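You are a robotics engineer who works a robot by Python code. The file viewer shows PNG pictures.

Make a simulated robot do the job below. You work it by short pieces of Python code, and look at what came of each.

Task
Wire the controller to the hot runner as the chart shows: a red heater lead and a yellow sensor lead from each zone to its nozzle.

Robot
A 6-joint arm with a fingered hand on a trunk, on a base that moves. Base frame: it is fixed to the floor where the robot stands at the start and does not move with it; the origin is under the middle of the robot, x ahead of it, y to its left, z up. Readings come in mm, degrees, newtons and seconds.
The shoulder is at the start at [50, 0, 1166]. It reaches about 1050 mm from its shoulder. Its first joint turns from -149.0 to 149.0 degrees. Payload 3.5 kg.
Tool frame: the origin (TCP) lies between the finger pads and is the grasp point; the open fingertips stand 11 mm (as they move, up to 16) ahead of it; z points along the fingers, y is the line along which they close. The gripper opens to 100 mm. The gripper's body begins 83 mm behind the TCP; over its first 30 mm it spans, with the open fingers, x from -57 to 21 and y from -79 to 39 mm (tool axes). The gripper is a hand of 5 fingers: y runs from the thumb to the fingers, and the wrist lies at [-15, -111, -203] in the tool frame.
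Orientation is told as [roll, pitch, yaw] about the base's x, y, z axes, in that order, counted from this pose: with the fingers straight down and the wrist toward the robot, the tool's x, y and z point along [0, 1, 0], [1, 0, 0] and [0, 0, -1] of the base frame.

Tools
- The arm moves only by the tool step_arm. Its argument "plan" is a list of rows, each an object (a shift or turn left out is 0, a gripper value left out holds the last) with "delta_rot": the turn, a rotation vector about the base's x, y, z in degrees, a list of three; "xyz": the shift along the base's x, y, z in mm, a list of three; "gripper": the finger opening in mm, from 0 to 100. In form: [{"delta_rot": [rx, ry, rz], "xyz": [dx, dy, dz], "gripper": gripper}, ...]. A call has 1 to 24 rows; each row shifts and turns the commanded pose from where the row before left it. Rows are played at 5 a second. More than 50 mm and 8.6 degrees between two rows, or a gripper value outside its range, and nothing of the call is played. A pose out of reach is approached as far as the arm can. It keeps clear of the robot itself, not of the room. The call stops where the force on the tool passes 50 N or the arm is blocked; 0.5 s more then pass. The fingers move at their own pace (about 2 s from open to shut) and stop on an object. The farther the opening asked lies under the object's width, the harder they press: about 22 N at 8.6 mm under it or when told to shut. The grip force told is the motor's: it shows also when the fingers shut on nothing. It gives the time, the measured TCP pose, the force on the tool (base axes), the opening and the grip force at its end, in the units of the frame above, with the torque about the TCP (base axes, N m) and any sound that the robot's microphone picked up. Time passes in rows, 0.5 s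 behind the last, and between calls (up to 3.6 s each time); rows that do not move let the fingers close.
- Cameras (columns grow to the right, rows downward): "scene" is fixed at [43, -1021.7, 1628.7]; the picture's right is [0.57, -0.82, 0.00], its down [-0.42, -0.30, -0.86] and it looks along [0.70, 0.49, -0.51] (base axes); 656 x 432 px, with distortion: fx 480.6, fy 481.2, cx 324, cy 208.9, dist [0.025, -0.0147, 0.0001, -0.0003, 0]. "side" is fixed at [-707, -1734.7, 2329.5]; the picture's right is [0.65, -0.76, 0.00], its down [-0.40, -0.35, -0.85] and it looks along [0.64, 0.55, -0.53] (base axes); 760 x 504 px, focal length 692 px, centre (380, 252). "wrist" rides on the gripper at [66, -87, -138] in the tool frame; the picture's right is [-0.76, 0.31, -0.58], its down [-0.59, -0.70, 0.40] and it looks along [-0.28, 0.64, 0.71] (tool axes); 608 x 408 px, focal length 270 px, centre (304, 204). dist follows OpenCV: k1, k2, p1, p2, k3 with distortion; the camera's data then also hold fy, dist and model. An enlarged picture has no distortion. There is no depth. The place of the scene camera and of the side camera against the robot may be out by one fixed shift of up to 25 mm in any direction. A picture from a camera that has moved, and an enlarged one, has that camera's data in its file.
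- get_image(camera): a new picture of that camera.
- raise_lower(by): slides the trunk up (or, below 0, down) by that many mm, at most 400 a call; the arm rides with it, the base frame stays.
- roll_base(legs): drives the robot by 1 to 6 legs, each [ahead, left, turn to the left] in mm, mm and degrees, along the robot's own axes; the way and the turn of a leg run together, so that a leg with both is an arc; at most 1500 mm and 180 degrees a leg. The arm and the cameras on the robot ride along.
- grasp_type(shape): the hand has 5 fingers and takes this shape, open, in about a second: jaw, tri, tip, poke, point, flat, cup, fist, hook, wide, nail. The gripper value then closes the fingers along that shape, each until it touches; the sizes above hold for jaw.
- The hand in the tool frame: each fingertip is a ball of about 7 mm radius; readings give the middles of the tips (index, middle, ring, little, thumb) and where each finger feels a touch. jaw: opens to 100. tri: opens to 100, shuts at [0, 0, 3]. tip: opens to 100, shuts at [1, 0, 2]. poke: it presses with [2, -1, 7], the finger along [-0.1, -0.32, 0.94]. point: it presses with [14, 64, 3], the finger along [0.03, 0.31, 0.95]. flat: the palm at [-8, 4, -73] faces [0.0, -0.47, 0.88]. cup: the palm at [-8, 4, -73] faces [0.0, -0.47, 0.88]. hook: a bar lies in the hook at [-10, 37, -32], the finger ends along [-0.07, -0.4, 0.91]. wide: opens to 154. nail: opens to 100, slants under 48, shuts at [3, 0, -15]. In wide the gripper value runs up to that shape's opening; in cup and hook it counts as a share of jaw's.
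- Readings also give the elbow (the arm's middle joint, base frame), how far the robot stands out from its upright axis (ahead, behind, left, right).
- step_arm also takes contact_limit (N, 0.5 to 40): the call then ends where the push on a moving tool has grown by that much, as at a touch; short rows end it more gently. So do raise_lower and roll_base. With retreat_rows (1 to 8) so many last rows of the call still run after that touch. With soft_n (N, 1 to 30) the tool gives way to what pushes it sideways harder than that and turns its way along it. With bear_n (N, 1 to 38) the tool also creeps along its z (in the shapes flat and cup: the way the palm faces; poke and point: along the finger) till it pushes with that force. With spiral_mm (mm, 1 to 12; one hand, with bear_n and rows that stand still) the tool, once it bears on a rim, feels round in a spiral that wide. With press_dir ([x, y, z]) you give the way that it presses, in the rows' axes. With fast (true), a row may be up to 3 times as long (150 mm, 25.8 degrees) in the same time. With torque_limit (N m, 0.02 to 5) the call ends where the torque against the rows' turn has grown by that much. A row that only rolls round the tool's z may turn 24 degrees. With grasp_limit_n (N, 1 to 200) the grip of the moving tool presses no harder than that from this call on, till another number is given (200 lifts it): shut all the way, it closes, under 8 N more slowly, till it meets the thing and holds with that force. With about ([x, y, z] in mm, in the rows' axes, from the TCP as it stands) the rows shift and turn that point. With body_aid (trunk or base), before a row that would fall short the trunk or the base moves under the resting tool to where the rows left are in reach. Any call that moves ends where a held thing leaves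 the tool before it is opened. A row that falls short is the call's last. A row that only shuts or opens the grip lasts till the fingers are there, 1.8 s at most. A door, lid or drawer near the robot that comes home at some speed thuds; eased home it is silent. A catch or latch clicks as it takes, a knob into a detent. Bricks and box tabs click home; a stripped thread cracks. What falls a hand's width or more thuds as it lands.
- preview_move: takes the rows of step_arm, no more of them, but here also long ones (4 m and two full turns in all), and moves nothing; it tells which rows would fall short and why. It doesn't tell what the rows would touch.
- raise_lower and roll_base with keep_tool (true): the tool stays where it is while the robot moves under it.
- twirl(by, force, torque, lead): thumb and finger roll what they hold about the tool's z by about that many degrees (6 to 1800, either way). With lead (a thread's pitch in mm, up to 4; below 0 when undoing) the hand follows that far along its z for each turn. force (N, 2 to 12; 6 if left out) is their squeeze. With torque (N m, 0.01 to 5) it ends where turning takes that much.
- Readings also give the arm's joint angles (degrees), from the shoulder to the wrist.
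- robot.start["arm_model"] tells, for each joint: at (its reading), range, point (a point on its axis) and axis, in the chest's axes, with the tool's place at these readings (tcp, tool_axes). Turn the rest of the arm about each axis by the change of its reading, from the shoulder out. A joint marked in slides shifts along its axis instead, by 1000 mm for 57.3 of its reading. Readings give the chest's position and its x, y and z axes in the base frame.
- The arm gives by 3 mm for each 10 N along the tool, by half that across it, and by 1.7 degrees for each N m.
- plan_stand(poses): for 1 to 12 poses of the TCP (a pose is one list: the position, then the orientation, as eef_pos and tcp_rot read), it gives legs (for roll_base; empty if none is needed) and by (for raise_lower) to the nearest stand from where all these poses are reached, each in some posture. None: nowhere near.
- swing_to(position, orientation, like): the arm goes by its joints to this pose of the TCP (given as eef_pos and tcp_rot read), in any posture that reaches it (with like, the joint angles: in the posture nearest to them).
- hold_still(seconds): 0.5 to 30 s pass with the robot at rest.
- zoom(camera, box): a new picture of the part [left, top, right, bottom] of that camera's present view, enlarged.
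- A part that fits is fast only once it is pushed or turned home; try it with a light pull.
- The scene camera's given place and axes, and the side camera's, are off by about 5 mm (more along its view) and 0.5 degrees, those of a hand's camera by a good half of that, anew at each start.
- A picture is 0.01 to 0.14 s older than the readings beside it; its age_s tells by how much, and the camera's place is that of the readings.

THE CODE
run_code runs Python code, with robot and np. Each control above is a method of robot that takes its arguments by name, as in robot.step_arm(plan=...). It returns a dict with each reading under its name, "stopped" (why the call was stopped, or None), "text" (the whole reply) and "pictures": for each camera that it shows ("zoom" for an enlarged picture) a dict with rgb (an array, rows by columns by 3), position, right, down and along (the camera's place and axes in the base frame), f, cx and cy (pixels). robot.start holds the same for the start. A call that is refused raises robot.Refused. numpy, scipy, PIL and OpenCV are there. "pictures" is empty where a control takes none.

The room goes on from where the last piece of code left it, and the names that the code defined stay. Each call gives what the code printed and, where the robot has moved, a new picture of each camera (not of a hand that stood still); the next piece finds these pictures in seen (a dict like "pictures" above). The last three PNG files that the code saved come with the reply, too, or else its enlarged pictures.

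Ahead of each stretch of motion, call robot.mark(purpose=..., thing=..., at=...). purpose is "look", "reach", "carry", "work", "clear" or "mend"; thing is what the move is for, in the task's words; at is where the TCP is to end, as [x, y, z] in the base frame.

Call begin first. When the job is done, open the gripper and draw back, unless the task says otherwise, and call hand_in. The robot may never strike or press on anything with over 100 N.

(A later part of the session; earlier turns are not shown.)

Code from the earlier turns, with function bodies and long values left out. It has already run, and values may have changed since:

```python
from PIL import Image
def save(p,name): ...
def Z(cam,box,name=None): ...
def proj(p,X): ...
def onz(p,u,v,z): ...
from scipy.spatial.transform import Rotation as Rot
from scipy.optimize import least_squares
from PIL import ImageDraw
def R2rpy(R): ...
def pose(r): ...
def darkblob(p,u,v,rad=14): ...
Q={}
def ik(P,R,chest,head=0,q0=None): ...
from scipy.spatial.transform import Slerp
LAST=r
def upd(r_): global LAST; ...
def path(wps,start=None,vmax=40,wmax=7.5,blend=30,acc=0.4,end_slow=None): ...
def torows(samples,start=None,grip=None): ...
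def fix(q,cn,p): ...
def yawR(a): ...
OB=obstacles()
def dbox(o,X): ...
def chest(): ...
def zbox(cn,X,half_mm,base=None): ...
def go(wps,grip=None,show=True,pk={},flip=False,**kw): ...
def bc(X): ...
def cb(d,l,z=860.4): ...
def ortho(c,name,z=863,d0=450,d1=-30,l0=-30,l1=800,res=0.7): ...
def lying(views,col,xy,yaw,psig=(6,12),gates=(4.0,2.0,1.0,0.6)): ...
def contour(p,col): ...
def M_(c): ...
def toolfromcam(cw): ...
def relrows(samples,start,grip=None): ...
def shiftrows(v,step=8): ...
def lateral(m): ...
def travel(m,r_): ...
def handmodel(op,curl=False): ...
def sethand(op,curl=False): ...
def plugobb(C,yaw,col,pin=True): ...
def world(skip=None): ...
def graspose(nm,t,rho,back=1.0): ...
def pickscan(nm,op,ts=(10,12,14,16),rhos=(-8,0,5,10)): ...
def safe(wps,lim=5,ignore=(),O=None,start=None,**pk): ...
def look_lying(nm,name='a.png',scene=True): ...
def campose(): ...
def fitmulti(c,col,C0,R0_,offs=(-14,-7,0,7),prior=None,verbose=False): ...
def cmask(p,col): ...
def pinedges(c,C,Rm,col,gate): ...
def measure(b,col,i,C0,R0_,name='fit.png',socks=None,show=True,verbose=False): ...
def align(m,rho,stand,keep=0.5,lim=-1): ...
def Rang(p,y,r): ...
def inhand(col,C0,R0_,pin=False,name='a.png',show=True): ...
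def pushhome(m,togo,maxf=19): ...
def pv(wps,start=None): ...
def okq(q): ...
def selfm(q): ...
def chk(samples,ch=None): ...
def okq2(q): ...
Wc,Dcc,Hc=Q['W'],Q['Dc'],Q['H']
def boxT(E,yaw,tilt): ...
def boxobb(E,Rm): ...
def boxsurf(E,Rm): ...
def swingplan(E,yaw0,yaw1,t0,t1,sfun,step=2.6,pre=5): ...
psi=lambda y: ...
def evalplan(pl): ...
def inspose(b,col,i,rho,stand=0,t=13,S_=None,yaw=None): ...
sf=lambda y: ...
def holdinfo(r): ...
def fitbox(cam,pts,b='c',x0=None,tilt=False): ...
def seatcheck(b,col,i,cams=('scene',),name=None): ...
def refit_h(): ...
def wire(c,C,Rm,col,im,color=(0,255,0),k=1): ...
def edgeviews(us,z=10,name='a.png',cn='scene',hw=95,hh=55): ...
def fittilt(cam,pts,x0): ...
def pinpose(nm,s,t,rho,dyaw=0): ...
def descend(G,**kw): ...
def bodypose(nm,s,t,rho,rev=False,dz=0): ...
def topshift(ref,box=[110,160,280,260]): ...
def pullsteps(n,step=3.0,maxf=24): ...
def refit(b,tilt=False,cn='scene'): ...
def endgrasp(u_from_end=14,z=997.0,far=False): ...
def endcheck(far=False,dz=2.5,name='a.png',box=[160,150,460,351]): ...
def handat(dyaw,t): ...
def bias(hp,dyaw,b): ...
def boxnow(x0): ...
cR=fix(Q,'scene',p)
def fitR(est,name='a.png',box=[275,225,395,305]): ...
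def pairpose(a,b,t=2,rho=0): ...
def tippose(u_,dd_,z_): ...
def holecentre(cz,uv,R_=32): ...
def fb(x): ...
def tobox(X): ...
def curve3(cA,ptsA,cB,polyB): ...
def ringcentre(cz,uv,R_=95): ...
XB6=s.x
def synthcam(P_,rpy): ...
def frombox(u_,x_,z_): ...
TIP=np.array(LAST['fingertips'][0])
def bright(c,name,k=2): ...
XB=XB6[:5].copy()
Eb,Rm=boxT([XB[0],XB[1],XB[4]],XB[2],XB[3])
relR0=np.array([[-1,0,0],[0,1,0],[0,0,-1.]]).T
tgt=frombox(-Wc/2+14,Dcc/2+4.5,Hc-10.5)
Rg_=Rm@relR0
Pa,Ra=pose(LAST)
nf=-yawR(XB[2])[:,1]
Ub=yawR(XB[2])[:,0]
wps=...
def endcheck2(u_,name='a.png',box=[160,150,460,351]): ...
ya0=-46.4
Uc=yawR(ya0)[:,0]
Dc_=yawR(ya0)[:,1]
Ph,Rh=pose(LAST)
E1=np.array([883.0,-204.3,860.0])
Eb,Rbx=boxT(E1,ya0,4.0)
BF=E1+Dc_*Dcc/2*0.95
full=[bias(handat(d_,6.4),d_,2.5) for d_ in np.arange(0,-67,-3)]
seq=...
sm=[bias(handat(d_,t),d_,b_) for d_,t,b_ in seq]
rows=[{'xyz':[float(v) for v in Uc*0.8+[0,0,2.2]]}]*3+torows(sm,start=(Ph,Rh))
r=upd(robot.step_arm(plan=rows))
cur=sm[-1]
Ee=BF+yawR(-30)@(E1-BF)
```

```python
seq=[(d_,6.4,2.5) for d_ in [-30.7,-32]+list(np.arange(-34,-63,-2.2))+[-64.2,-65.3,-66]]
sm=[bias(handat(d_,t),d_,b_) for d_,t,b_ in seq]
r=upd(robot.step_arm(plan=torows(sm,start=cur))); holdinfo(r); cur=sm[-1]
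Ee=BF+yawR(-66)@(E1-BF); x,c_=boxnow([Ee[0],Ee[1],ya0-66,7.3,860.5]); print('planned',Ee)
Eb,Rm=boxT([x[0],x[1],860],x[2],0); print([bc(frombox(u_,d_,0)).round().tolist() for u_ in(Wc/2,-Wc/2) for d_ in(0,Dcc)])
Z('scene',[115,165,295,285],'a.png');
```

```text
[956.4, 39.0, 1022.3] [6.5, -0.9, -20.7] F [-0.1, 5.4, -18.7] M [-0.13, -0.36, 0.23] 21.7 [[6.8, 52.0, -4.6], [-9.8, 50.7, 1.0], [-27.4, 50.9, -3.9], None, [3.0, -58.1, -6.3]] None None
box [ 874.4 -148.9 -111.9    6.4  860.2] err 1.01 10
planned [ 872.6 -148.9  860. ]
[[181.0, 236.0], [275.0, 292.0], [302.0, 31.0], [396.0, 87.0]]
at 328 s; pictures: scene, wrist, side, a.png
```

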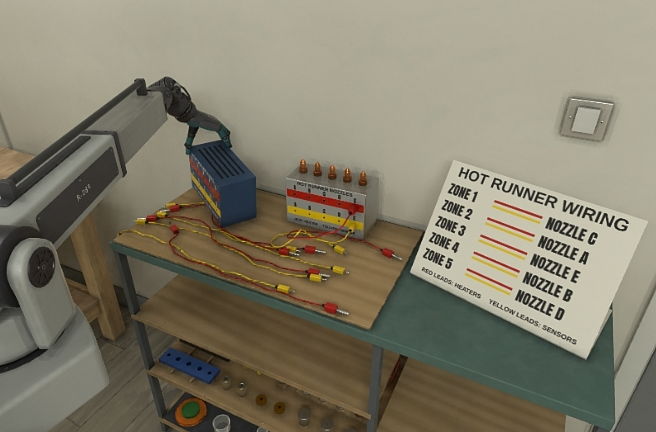

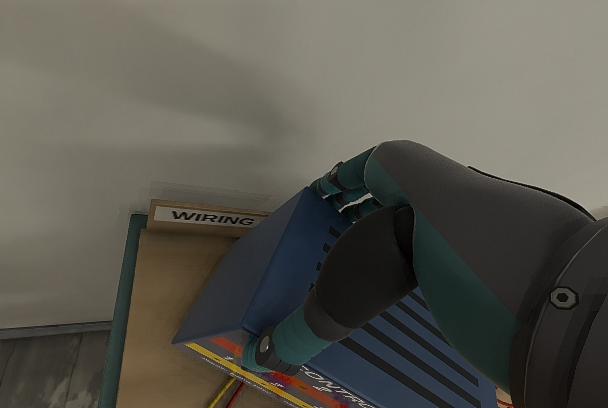

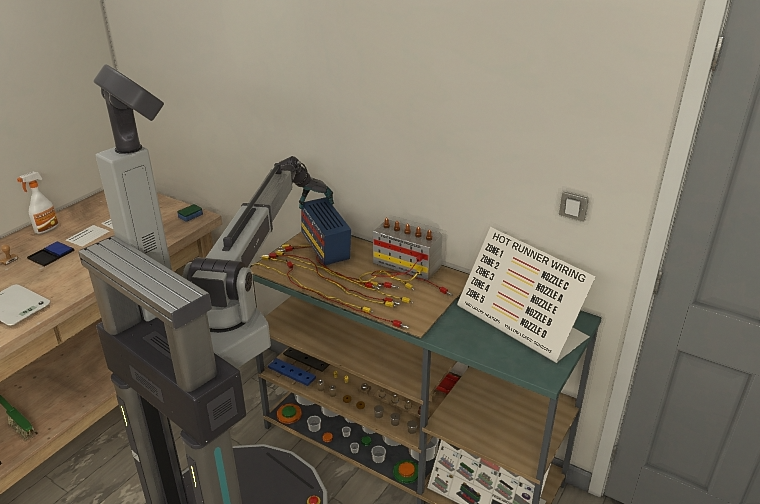

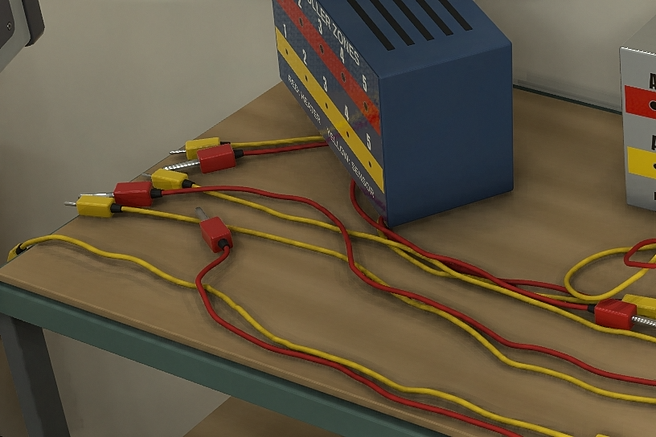

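```python
bright(Z('side',[265,190,385,280]),'a.png',1.6); bright(Z('scene',[160,170,270,243]),'b.png',1.8); bright(Z('wrist',[130,280,330,407]),'c.png',1.3)
```

```text
at 328 s; pictures: a.png, b.png, c.png
```

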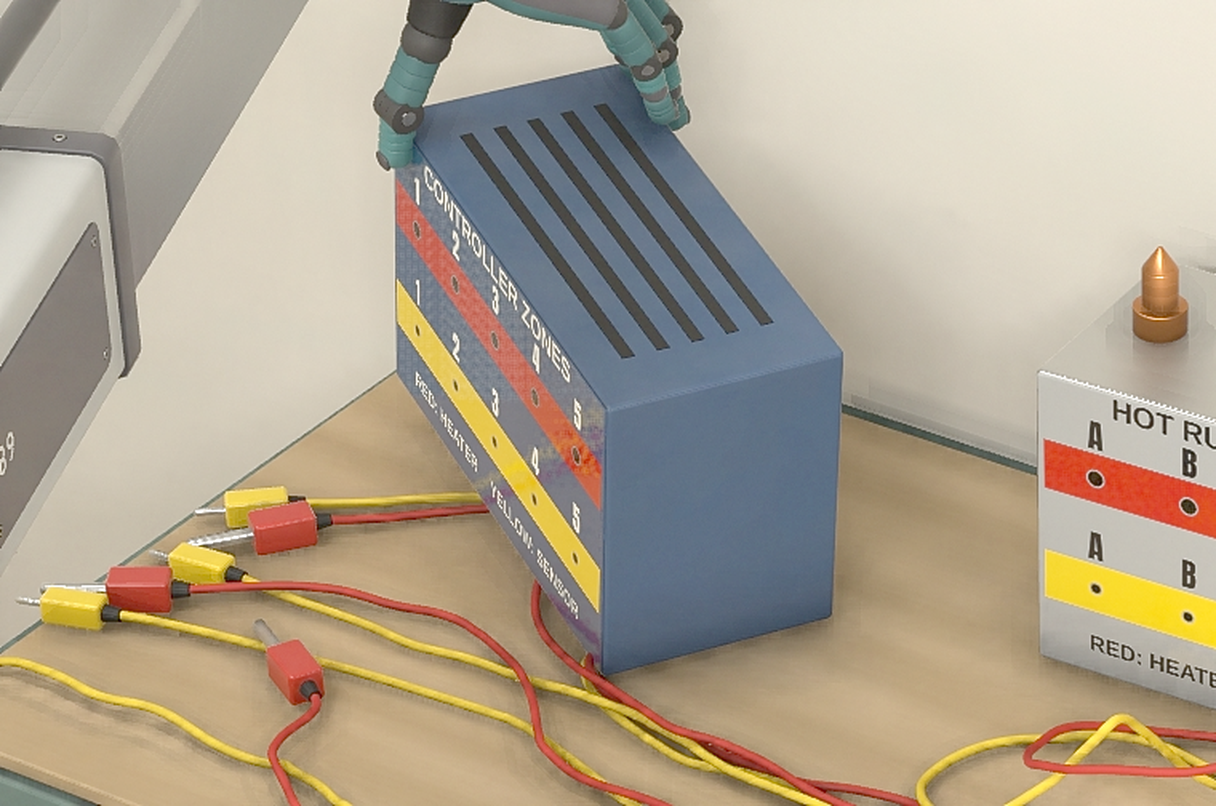

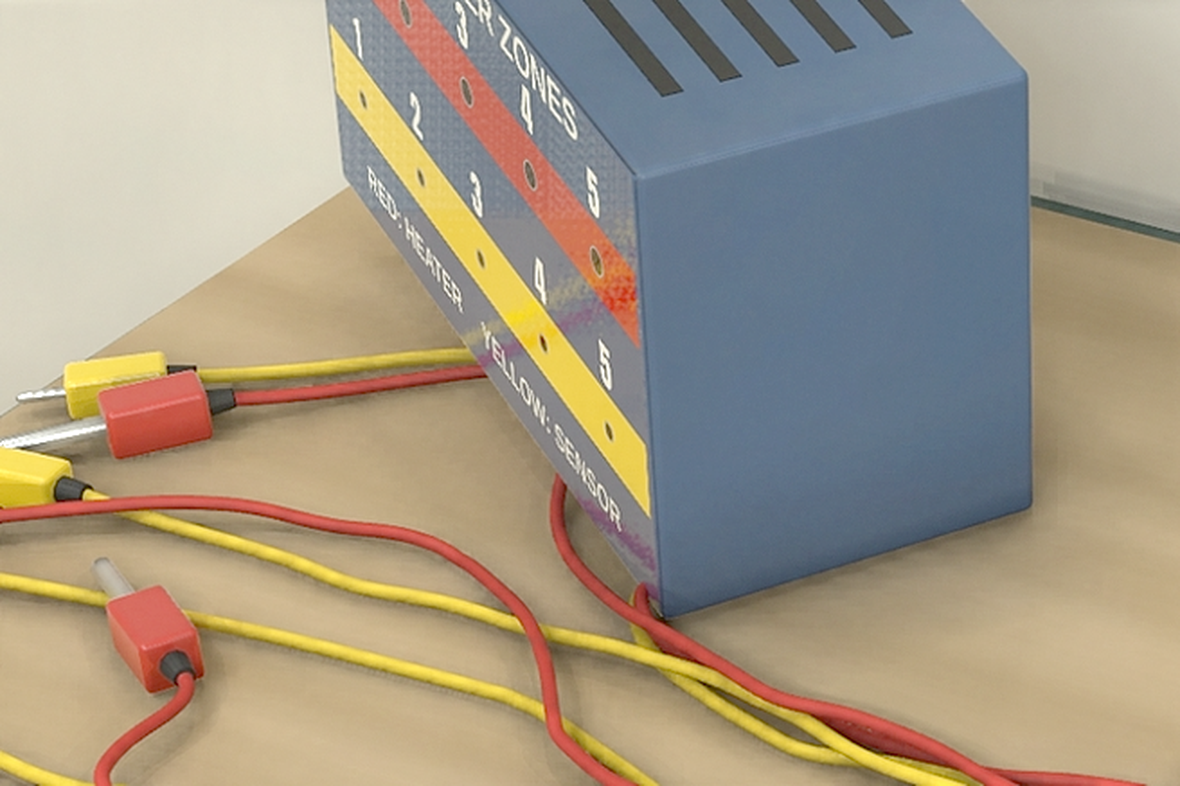

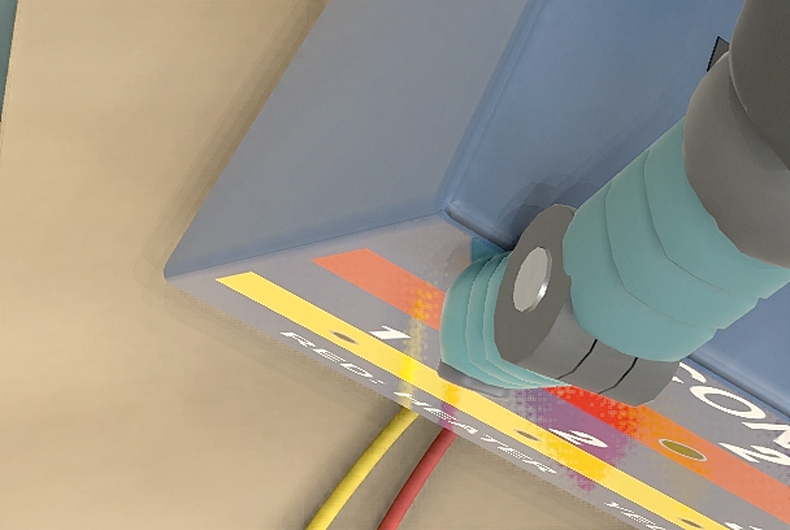

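```python
ts=[5.8,5,4.2,3.4,2.6,1.8,1.0,0.3,-0.3,-0.9]
sm=[bias(handat(-66,t),-66,2.0) for t in ts]
r=upd(robot.step_arm(plan=torows(sm,start=cur),contact_limit=9)); holdinfo(r)
x,c_=boxnow([x[0],x[1],x[2],r['tcp_rot'][0],860.5]); save(c_,'a.png')
```

```text
[956.1, 40.5, 1022.0] [4.9, -1.0, -20.9] F [-1.2, -1.5, -14.2] M [-0.01, -0.32, 0.21] 22.1 [[7.4, 51.7, -4.5], [-10.2, 51.8, 1.3], [-27.6, 50.9, -4.3], None, [2.8, -57.7, -5.0]] stopped in row 4: the force on the tool changed by as much as was asked; the commanded pose now lies on the row's line, as far along as the tool got None
box [ 874.8 -148.7 -112.1    5.8  860.3] err 1.13 10
at 330 s; pictures: scene, wrist, side, a.png
```

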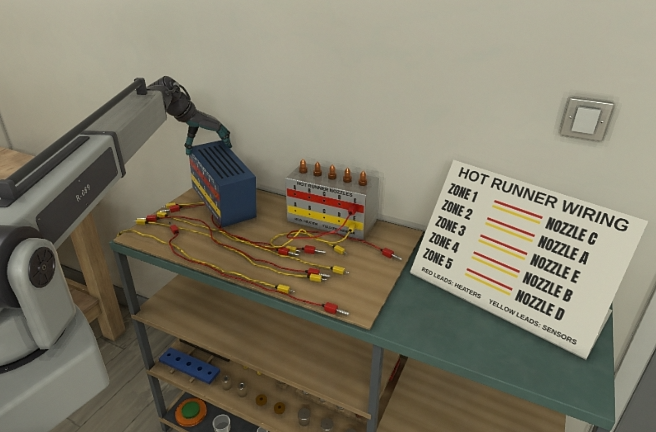

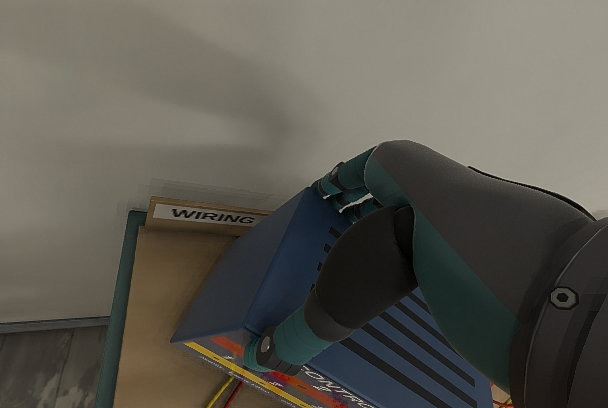

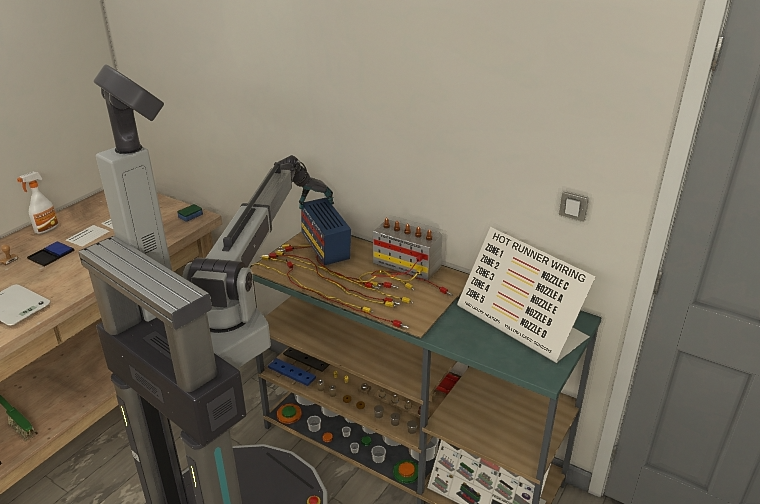

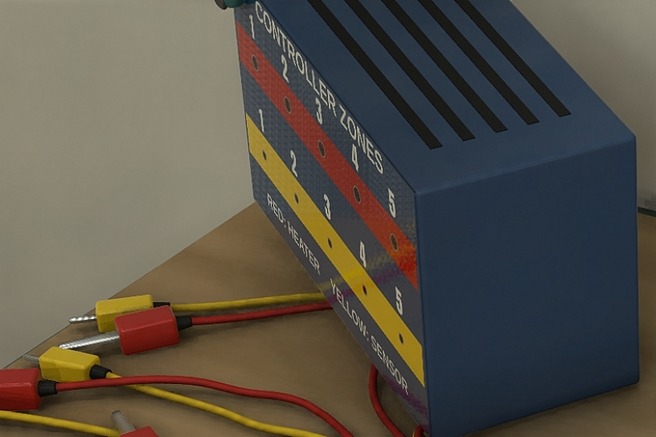

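```python
r=upd(robot.step_arm(plan=[{'xyz':[0,0,-2]}]*2+[{}]*2)); holdinfo(r); print(r['mean force'])
x,c_=boxnow([x[0],x[1],x[2],5.5,860.5]); save(c_,'a.png')
C2,y2,n=lying([fix(Q,'scene',zbox('scene',cb(112,124,868),20))],'r',cb(112,124)[:2],72,psig=(5,10)); print('Lr1',bc(C2),y2,n)
```

```text
[957.3, 40.5, 1020.7] [4.6, -0.9, -20.9] F [1.1, -2.0, -6.0] M [-0.03, -0.34, 0.26] 21.9 [[6.6, 53.2, -5.7], [-10.6, 52.0, 0.0], [-28.1, 52.0, -4.2], None, [1.8, -57.9, -6.2]] None None
[0.45, -2.44, -6.24]
box [ 874.4 -148.8 -112.     5.8  860.2] err 0.97 10
Lr1 [105.6 129.4] 69.75062493941175 [(145, 29)]
at 331 s; pictures: scene, wrist, side, a.png
```

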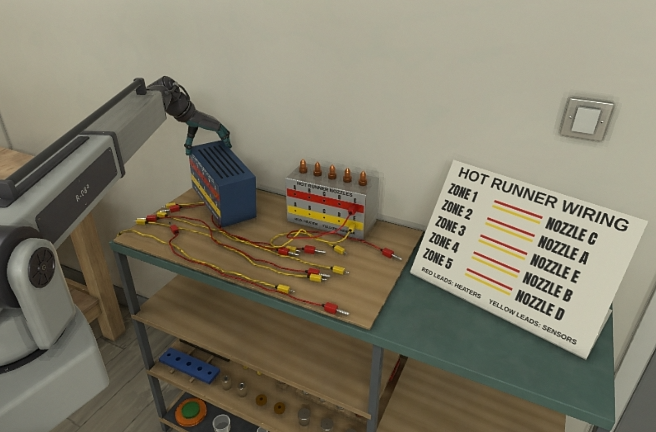

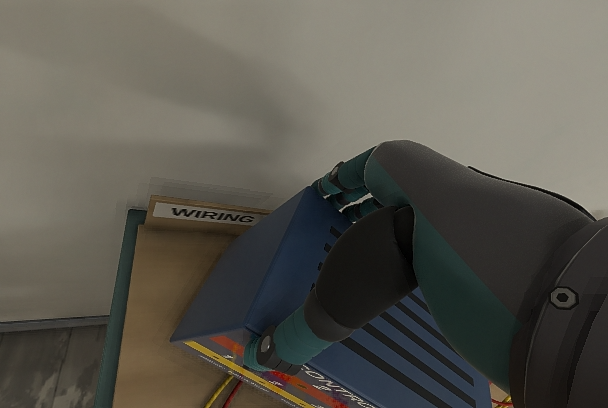

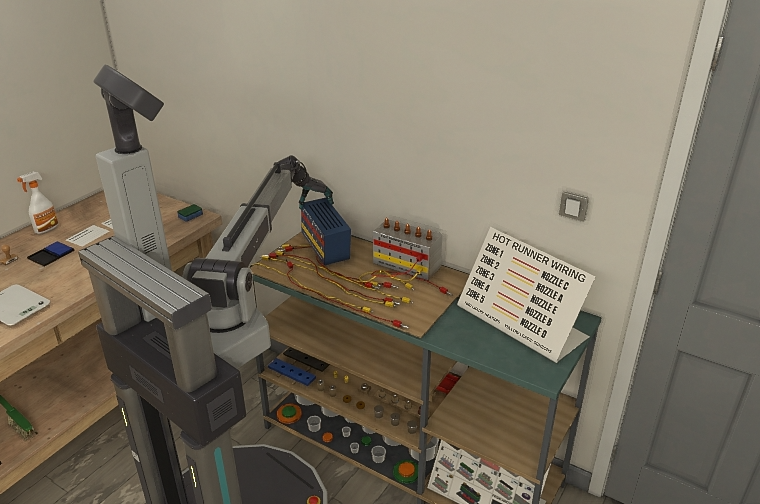

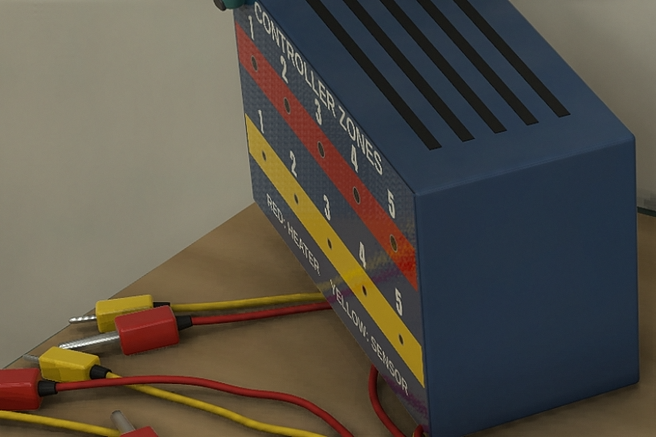

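```python
ya0=-112.0; Ph,Rh=pose(LAST); E1=np.array([874.4,-148.8,860.2]); Eb,Rbx=boxT(E1,ya0,5.8); relP=Rbx.T@(Ph-Eb); relR=Rbx.T@Rh; BF=E1+yawR(ya0)[:,1]*Dcc/2*0.95
seq=[0.6,1.8,3.6,5.8,8,10.2,12.4,14.2,15.4,16]
sm=[handat(d_,5.8) for d_ in seq]; assert not chk(sm)
robot.mark(purpose='mend',thing='controller: slide the trapped red plug forward with it',at=[float(v) for v in handat(36,5.8)[0]])
r=upd(robot.step_arm(plan=torows(sm,start=(Ph,Rh))+[{}]*2)); holdinfo(r); cur=sm[-1]
Ee=BF+yawR(16)@(E1-BF); x,c_=boxnow([Ee[0],Ee[1],ya0+16,5.8,860.5]); print('planned',Ee)
Z('scene',[115,165,295,285],'a.png');
```

```text
[901.2, 47.4, 1021.2] [4.3, -1.0, -4.3] F [10.2, 15.7, -6.2] M [-0.12, -0.41, 0.51] 22.4 [[8.7, 55.3, -5.0], [-7.5, 53.8, 0.3], [-25.5, 52.4, -3.9], None, [9.5, -56.1, -3.2]] None None
box [ 868.7 -166.8  -93.3    7.   868.8] err 14.33 10
planned [ 870.9 -162.8  860.2]
at 333 s; pictures: scene, wrist, side, a.png
```

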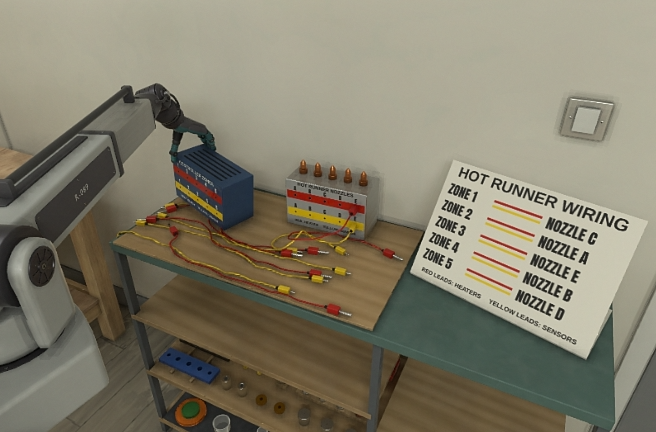

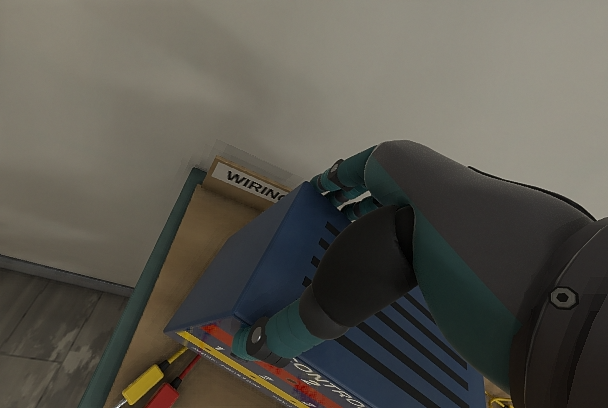

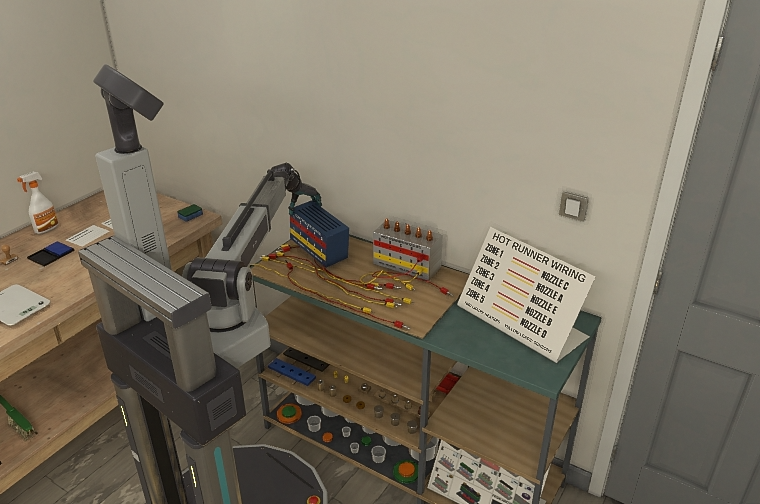

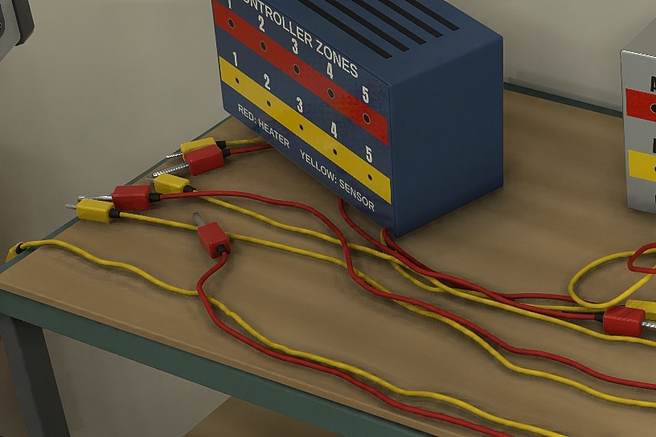

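```python
robot.mark(purpose='mend',thing='controller: ease off the push',at=[905,53,1021])
r=upd(robot.step_arm(plan=[{'xyz':[2,3.2,0]}]*2+[{}]*2)); holdinfo(r); print(r['mean force'])
print(refit('h'),Q['hx'],Q['hy'],Q['ha'])
Z('scene',[165,140,275,235],'a.png'); Z('scene',[280,160,430,340],'b.png'); Z('scene',[100,190,220,280],'c.png');
```

```text
[903.4, 51.6, 1021.4] [4.2, -0.7, -4.7] F [2.5, 4.7, -6.6] M [-0.07, -0.32, 0.37] 22.4 [[7.6, 54.0, -4.1], [-8.5, 52.8, 0.6], [-27.0, 52.2, -3.8], None, [7.5, -56.4, -3.5]] None None
[2.44, 5.83, -6.31]
((array([ 978.3, -379.3,  -78.3]), np.float64(0.310720315466142)), 8) 980.7 -374.4 -78.9
at 334 s; pictures: scene, wrist, side, a.png, b.png, c.png
```

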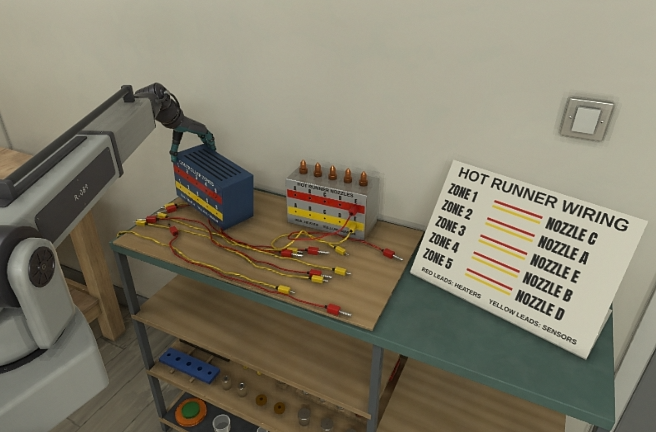

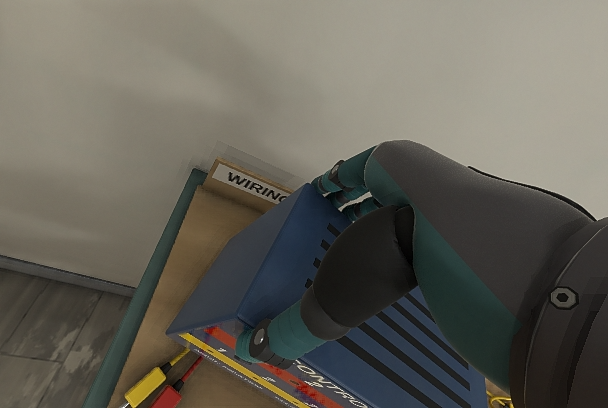

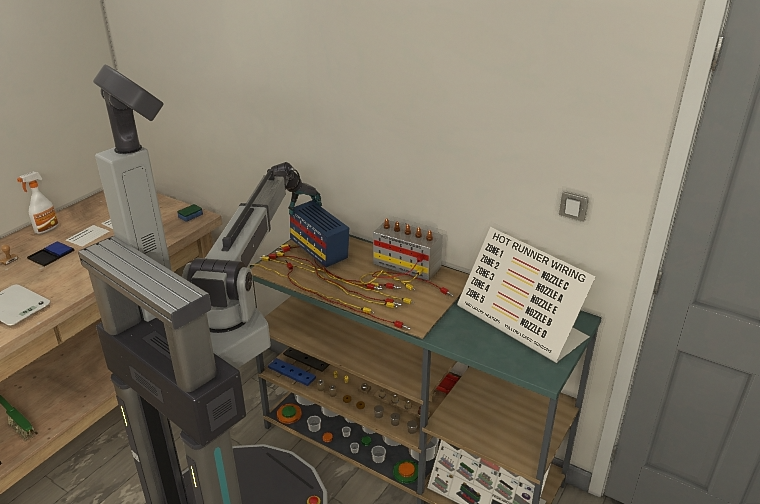

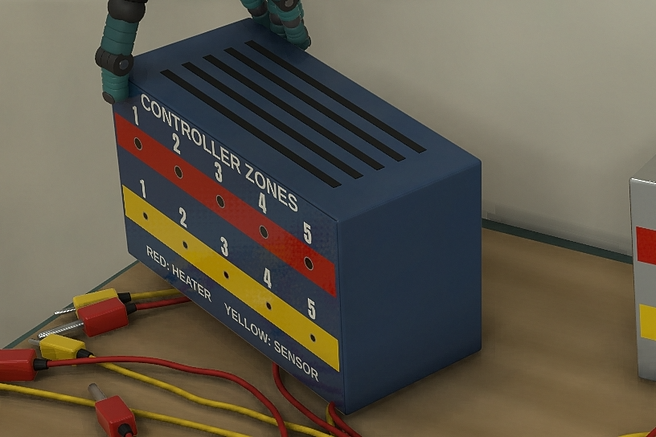

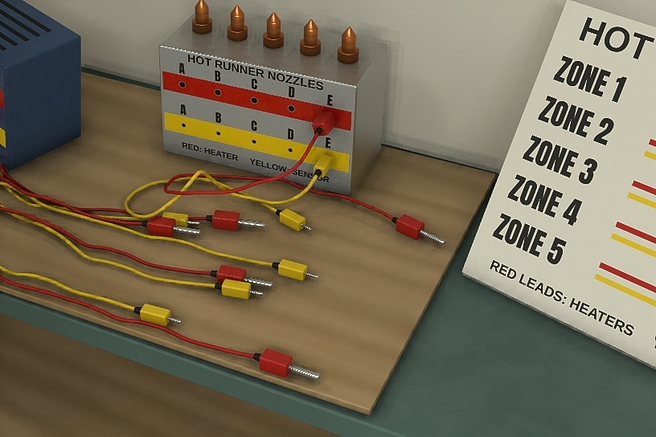

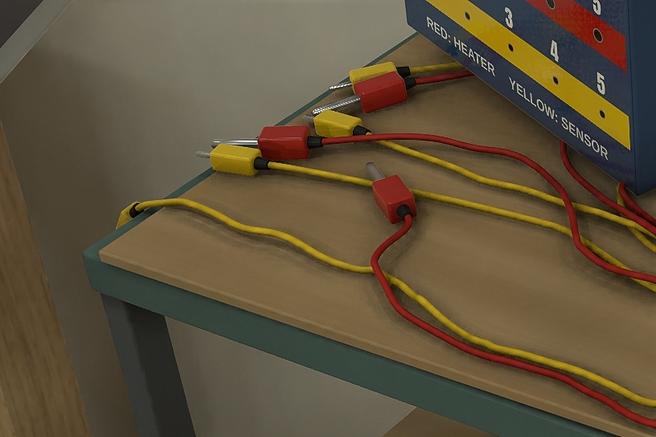

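```python
Q['hx'],Q['hy'],Q['ha']=978.3,-379.3,-78.3
cL=fix(Q,'scene',Z('scene',[100,190,220,280])); cRr=fix(Q,'scene',Z('scene',[280,160,430,340]))
FLn=onz(cL,101,254,860.2); FRn=onz(cRr,369,411,860.2); print('FL',FLn,bc(FLn),'FR',FRn,bc(FRn),'yaw',np.degrees(np.arctan2(*(FLn-FRn)[[1,0]]))-90)
print('FR before',bc(onz(cR,526,414,860.2)))
c_=fix(Q,'scene',Z('scene',[165,140,275,235]))
g={('r',0):(138,143),('r',1):(179,171),('r',2):(220,201),('r',3):(263,232),('r',4):(309,264),('y',0):(146,216),('y',1):(185,245),('y',2):(226,275),('y',3):(269,305),('y',4):(313,338)}
pts={k:darkblob(c_,*uv)[:2] for k,uv in g.items()}
def fit6(cam,pts,x0,zs=1.5,rs=3):
    def f(x):
        Eb,Rm=boxT([x[0],x[1],x[4]],x[2],x[3]); Rm=Rm@Rot.from_euler('x',x[5],degrees=True).as_matrix()
        return np.r_[np.concatenate([(proj(cam,Eb+Rm@np.array([-Wc/2+(k[1]-2)*Q['s'],-Dcc/2,Q['z'+k[0]]]))-np.array(uv))/0.25 for k,uv in pts.items()]),(x[4]-860.5)/zs,x[5]/rs]
    s=least_squares(f,x0); return s.x,np.abs(s.fun[:-2]).max()*0.25
x6,e=fit6(c_,pts,[870,-160,-96,6,860.5,0]); print(x6.round(1),e)
Eb,Rm=boxT([x6[0],x6[1],860],x6[2],0); print([bc(frombox(u_,d_,0)).round().tolist() for u_ in(Wc/2,-Wc/2) for d_ in(0,Dcc)])
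```

```text
FL [602.   62.8 860.2] [-9.4 13.8] FR [ 729.3 -680.   860.2] [  4.7 767.3] yaw 9.720681831645408
FR before [  3.5 762.1]
[ 869.8 -150.7  -97.9    5.8  859.5   -0.7] 0.10129886643517239
[[171.0, 250.0], [276.0, 281.0], [239.0, 21.0], [343.0, 52.0]]
at 334 s; pictures: 776_zoom.png, 777_zoom.png, 778_zoom.png
```

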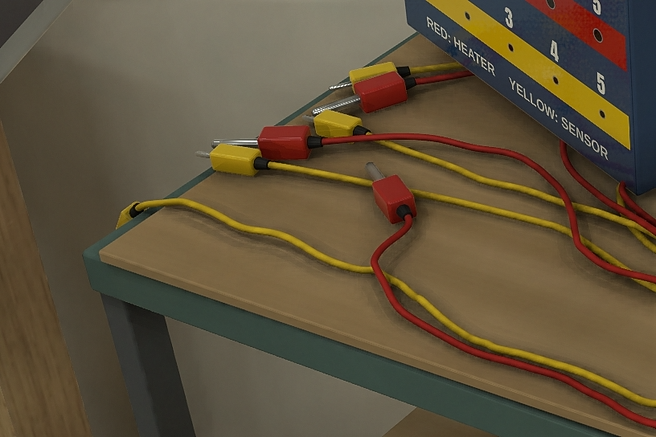

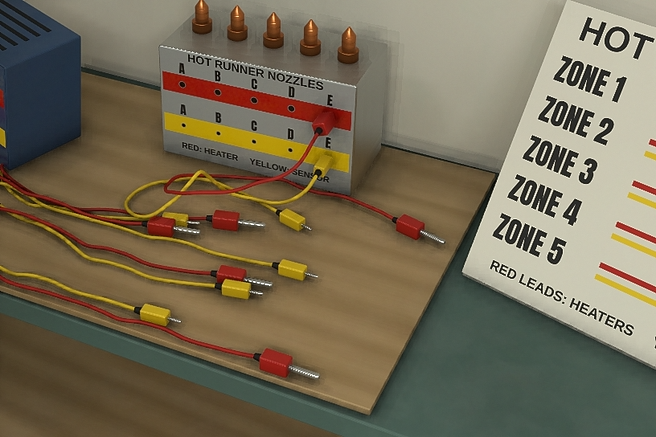

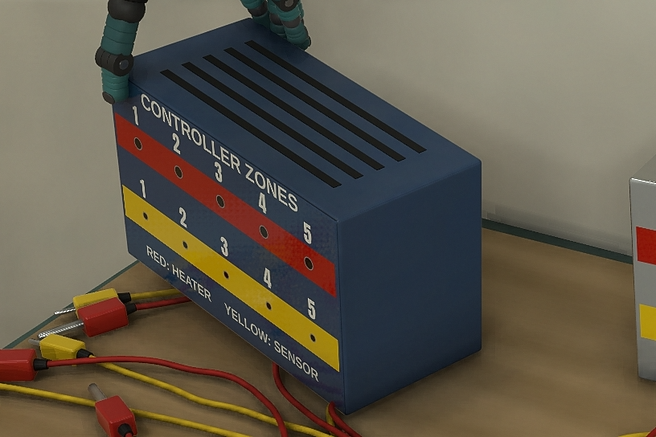

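```python
import inspect
ims={}
for c in ['scene','side','wrist']:
    r=robot.get_image(camera=c)
    ims[c]=r['pictures'][c]
print(r['text'][:1500])
from PIL import Image
for c in ims:
    Image.fromarray(ims[c]['rgb']).resize((ims[c]['rgb'].shape[1]*2,ims[c]['rgb'].shape[0]*2),Image.LANCZOS).save(f'/tmp/now_{c}.png')
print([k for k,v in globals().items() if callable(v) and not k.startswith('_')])
```

```text
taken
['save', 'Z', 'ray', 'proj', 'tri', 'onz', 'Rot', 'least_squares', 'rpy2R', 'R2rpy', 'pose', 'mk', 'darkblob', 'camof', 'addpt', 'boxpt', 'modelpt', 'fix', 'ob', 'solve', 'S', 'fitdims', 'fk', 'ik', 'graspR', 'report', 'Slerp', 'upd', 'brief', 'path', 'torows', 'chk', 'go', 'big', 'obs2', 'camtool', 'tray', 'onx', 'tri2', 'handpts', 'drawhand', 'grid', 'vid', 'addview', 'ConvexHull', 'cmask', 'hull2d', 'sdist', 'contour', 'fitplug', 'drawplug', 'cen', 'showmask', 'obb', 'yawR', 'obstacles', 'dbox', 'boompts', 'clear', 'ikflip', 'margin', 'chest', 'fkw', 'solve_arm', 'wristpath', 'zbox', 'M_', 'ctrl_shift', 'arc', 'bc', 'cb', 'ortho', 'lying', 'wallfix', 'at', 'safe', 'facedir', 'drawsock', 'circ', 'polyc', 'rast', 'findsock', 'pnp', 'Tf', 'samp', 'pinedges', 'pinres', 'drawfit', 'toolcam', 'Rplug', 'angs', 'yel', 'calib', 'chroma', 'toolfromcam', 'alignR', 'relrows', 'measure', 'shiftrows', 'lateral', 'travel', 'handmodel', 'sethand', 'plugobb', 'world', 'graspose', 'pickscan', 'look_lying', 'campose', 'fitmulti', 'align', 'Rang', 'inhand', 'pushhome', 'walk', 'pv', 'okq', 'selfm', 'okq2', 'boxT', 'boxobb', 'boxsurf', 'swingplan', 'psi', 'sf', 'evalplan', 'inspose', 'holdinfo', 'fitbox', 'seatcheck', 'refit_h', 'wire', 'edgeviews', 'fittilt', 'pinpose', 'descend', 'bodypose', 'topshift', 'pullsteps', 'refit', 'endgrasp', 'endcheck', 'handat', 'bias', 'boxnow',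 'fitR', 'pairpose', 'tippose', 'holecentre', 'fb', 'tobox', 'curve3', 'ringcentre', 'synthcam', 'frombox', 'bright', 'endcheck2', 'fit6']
at 334 s; pictures: now_scene.png, now_side.png, now_wrist.png
```

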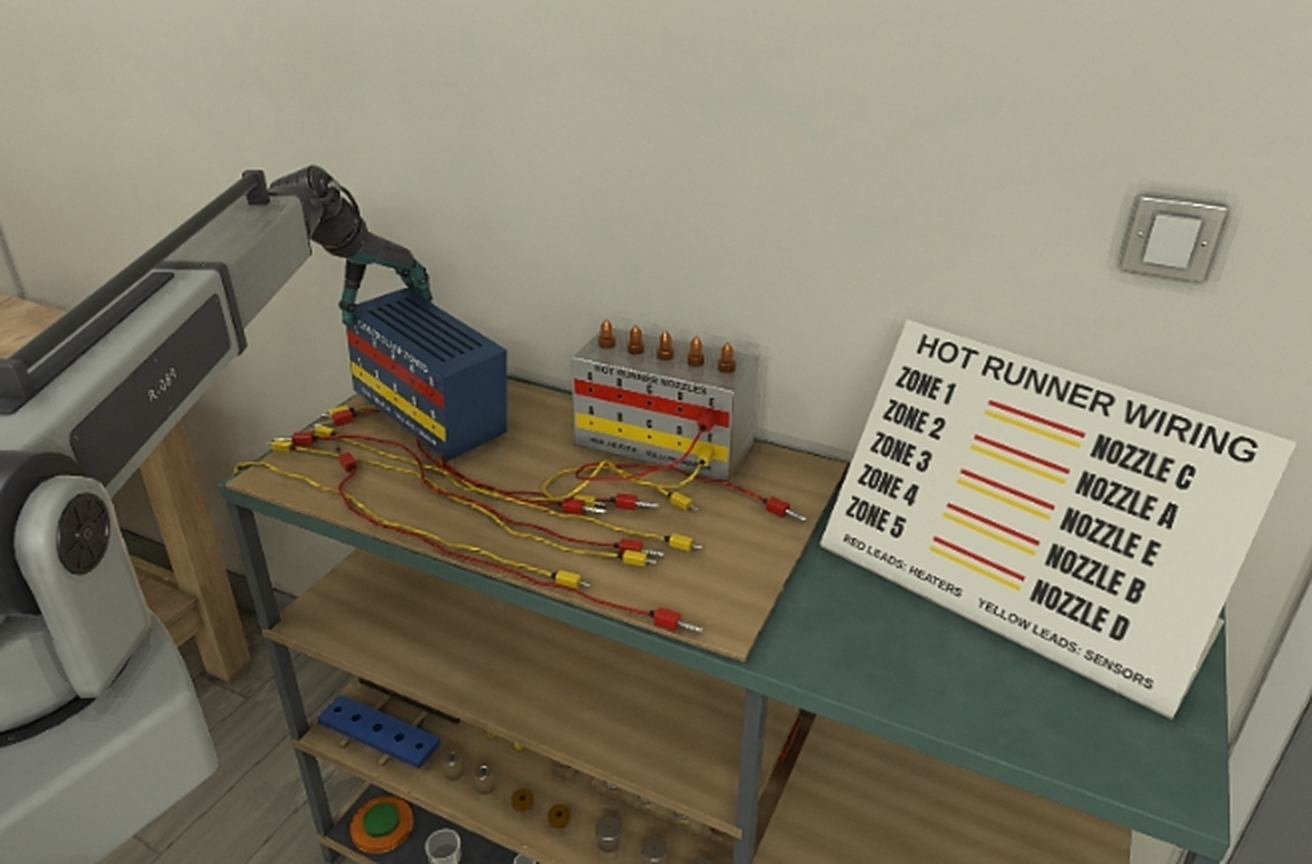

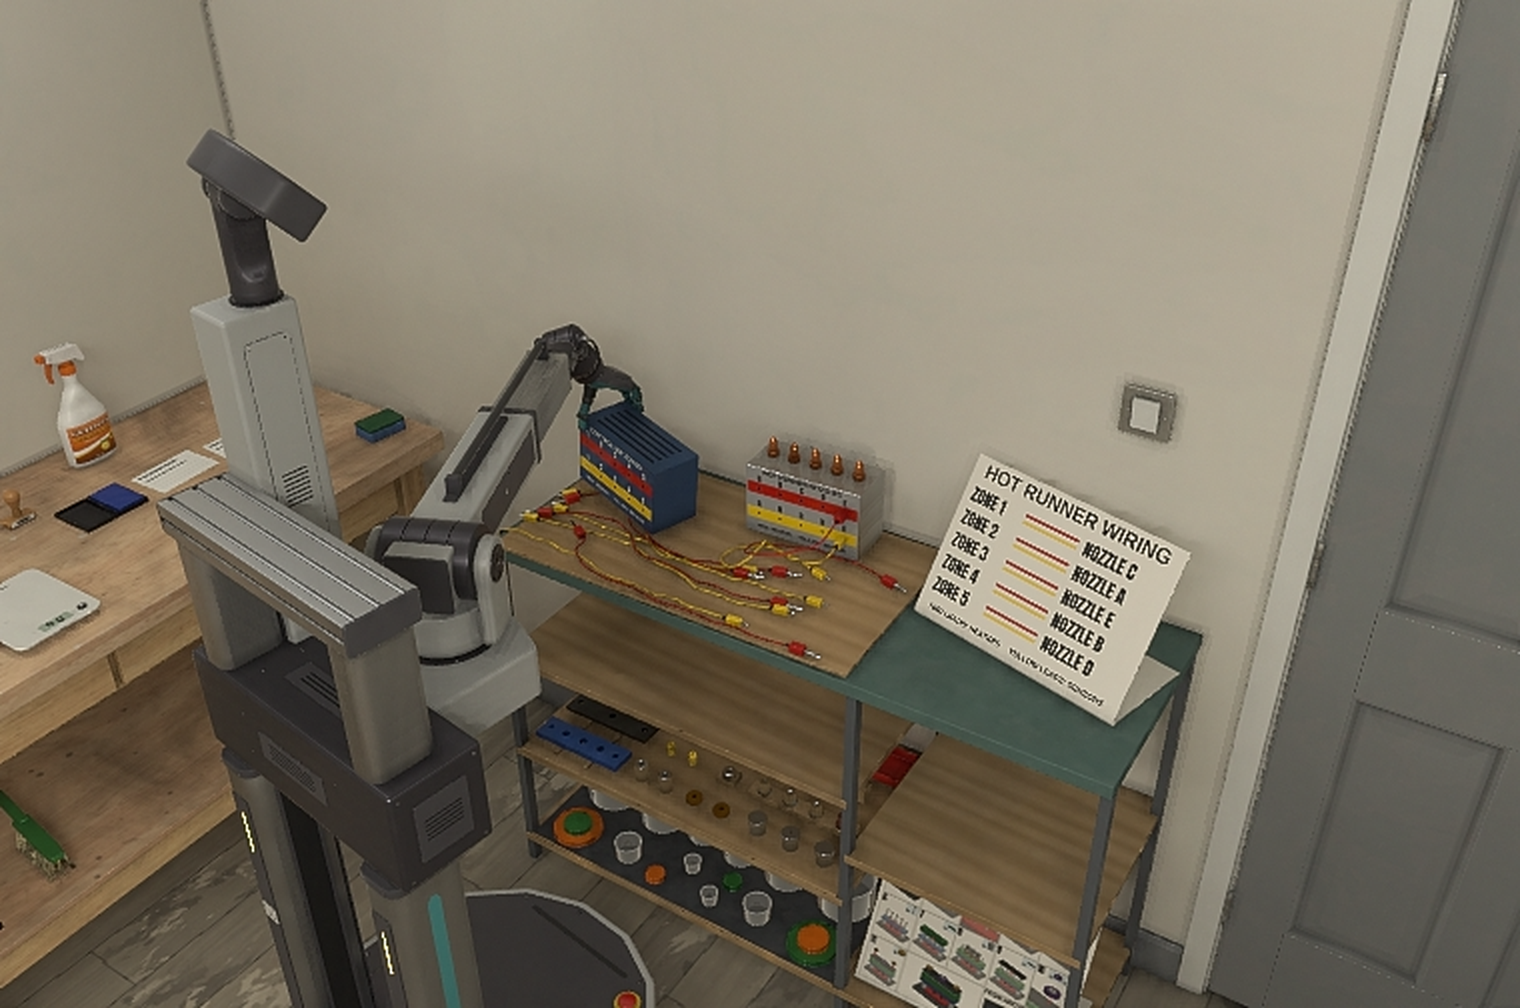

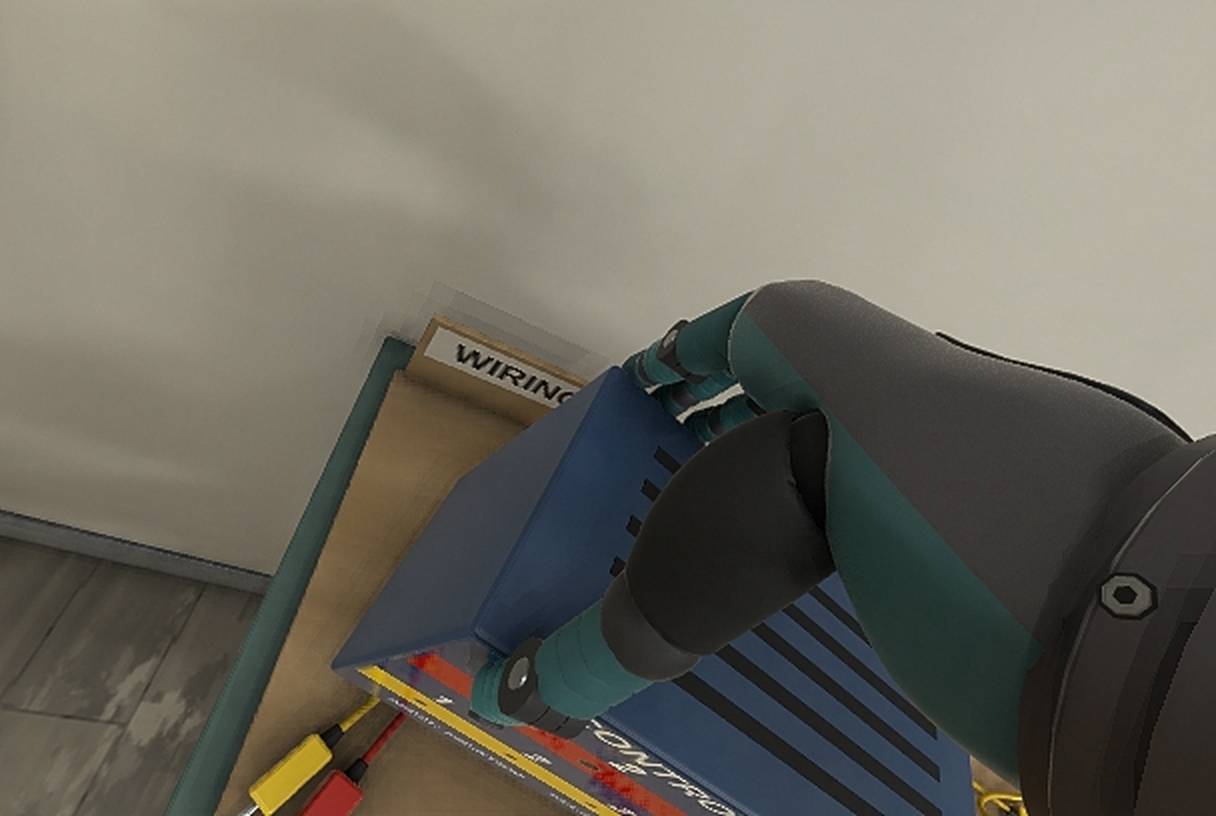

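```python
names=['Z','zbox','save','grid','bright','proj','onz','fix','S','boxpt','facedir','yawR','pose','upd','brief','holdinfo','graspR','at','path','torows','shiftrows','chk','selfm','pv','ik','chest','go','safe','clear','world','obstacles','sethand','pickscan','graspose','bodypose','pairpose','descend','inspose','look_lying','lying','fitR','campose','inhand','measure','align','alignR','lateral','travel','pushhome','seatcheck','wire','ortho','darkblob','ringcentre','refit','fitbox','fittilt','fit6','boxnow','boxT','boxobb','boxsurf','frombox','tobox','endcheck2','handat','bias','topshift','bc','cb','obb','plugobb','endgrasp','fitplug','refit_h']
ok=0
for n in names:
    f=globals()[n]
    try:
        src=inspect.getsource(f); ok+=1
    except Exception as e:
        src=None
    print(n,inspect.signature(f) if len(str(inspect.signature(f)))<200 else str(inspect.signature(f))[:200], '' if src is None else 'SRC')
print(ok)
```

```text
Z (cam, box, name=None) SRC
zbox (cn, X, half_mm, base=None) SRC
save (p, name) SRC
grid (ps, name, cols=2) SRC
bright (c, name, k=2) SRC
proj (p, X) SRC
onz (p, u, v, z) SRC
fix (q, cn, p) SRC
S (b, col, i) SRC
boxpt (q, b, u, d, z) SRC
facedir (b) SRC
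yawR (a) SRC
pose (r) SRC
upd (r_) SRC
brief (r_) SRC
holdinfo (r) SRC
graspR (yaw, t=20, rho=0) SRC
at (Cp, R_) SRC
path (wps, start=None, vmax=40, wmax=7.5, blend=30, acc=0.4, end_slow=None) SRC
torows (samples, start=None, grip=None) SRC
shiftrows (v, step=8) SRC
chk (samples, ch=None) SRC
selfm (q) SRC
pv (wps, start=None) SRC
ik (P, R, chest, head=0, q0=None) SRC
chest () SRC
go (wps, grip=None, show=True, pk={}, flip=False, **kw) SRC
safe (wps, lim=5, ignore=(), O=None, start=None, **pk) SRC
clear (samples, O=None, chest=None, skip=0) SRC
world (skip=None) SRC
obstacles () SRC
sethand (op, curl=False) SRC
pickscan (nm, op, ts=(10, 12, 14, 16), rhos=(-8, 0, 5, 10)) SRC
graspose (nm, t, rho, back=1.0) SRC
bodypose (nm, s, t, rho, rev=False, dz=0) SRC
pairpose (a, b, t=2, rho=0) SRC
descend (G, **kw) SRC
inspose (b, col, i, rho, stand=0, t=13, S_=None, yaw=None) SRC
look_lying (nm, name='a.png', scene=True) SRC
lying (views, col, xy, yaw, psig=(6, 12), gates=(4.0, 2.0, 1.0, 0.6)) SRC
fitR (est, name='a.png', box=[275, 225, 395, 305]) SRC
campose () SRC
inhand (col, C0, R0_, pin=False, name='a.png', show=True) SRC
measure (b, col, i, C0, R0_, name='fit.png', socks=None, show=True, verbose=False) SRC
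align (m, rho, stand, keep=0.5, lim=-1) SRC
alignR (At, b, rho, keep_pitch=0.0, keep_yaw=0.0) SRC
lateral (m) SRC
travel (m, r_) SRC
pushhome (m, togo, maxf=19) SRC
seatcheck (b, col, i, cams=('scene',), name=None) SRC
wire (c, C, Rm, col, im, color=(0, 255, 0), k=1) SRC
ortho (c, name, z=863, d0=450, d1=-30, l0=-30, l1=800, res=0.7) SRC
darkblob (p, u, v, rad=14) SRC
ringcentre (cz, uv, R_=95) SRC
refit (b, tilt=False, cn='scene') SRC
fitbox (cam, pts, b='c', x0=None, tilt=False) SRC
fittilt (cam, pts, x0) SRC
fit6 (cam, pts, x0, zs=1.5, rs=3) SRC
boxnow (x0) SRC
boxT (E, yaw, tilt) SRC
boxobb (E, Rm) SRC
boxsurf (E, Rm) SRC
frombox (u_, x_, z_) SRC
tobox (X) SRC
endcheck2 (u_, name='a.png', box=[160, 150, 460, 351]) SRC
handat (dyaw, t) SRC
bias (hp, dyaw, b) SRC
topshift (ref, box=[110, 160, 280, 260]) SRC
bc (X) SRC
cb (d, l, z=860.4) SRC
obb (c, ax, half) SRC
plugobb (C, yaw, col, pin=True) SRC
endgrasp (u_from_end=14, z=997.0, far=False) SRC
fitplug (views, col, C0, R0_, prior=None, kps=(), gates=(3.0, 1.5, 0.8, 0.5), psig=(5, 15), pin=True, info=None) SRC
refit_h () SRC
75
at 334 s; pictures: none, as the robot has not moved
```

```python
cs=fix(Q,'scene',Z('scene',[100,140,420,351]))
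ortho(cs,'/tmp/o1.png',res=0.6)
c1=fix(Q,'scene',Z('scene',[105,170,265,275])); bright(c1,'/tmp/o2.png',2)
c2=fix(Q,'scene',Z('scene',[255,175,415,280])); bright(c2,'/tmp/o3.png',2)
```

```text
at 334 s; pictures: o1.png, o2.png, o3.png
```

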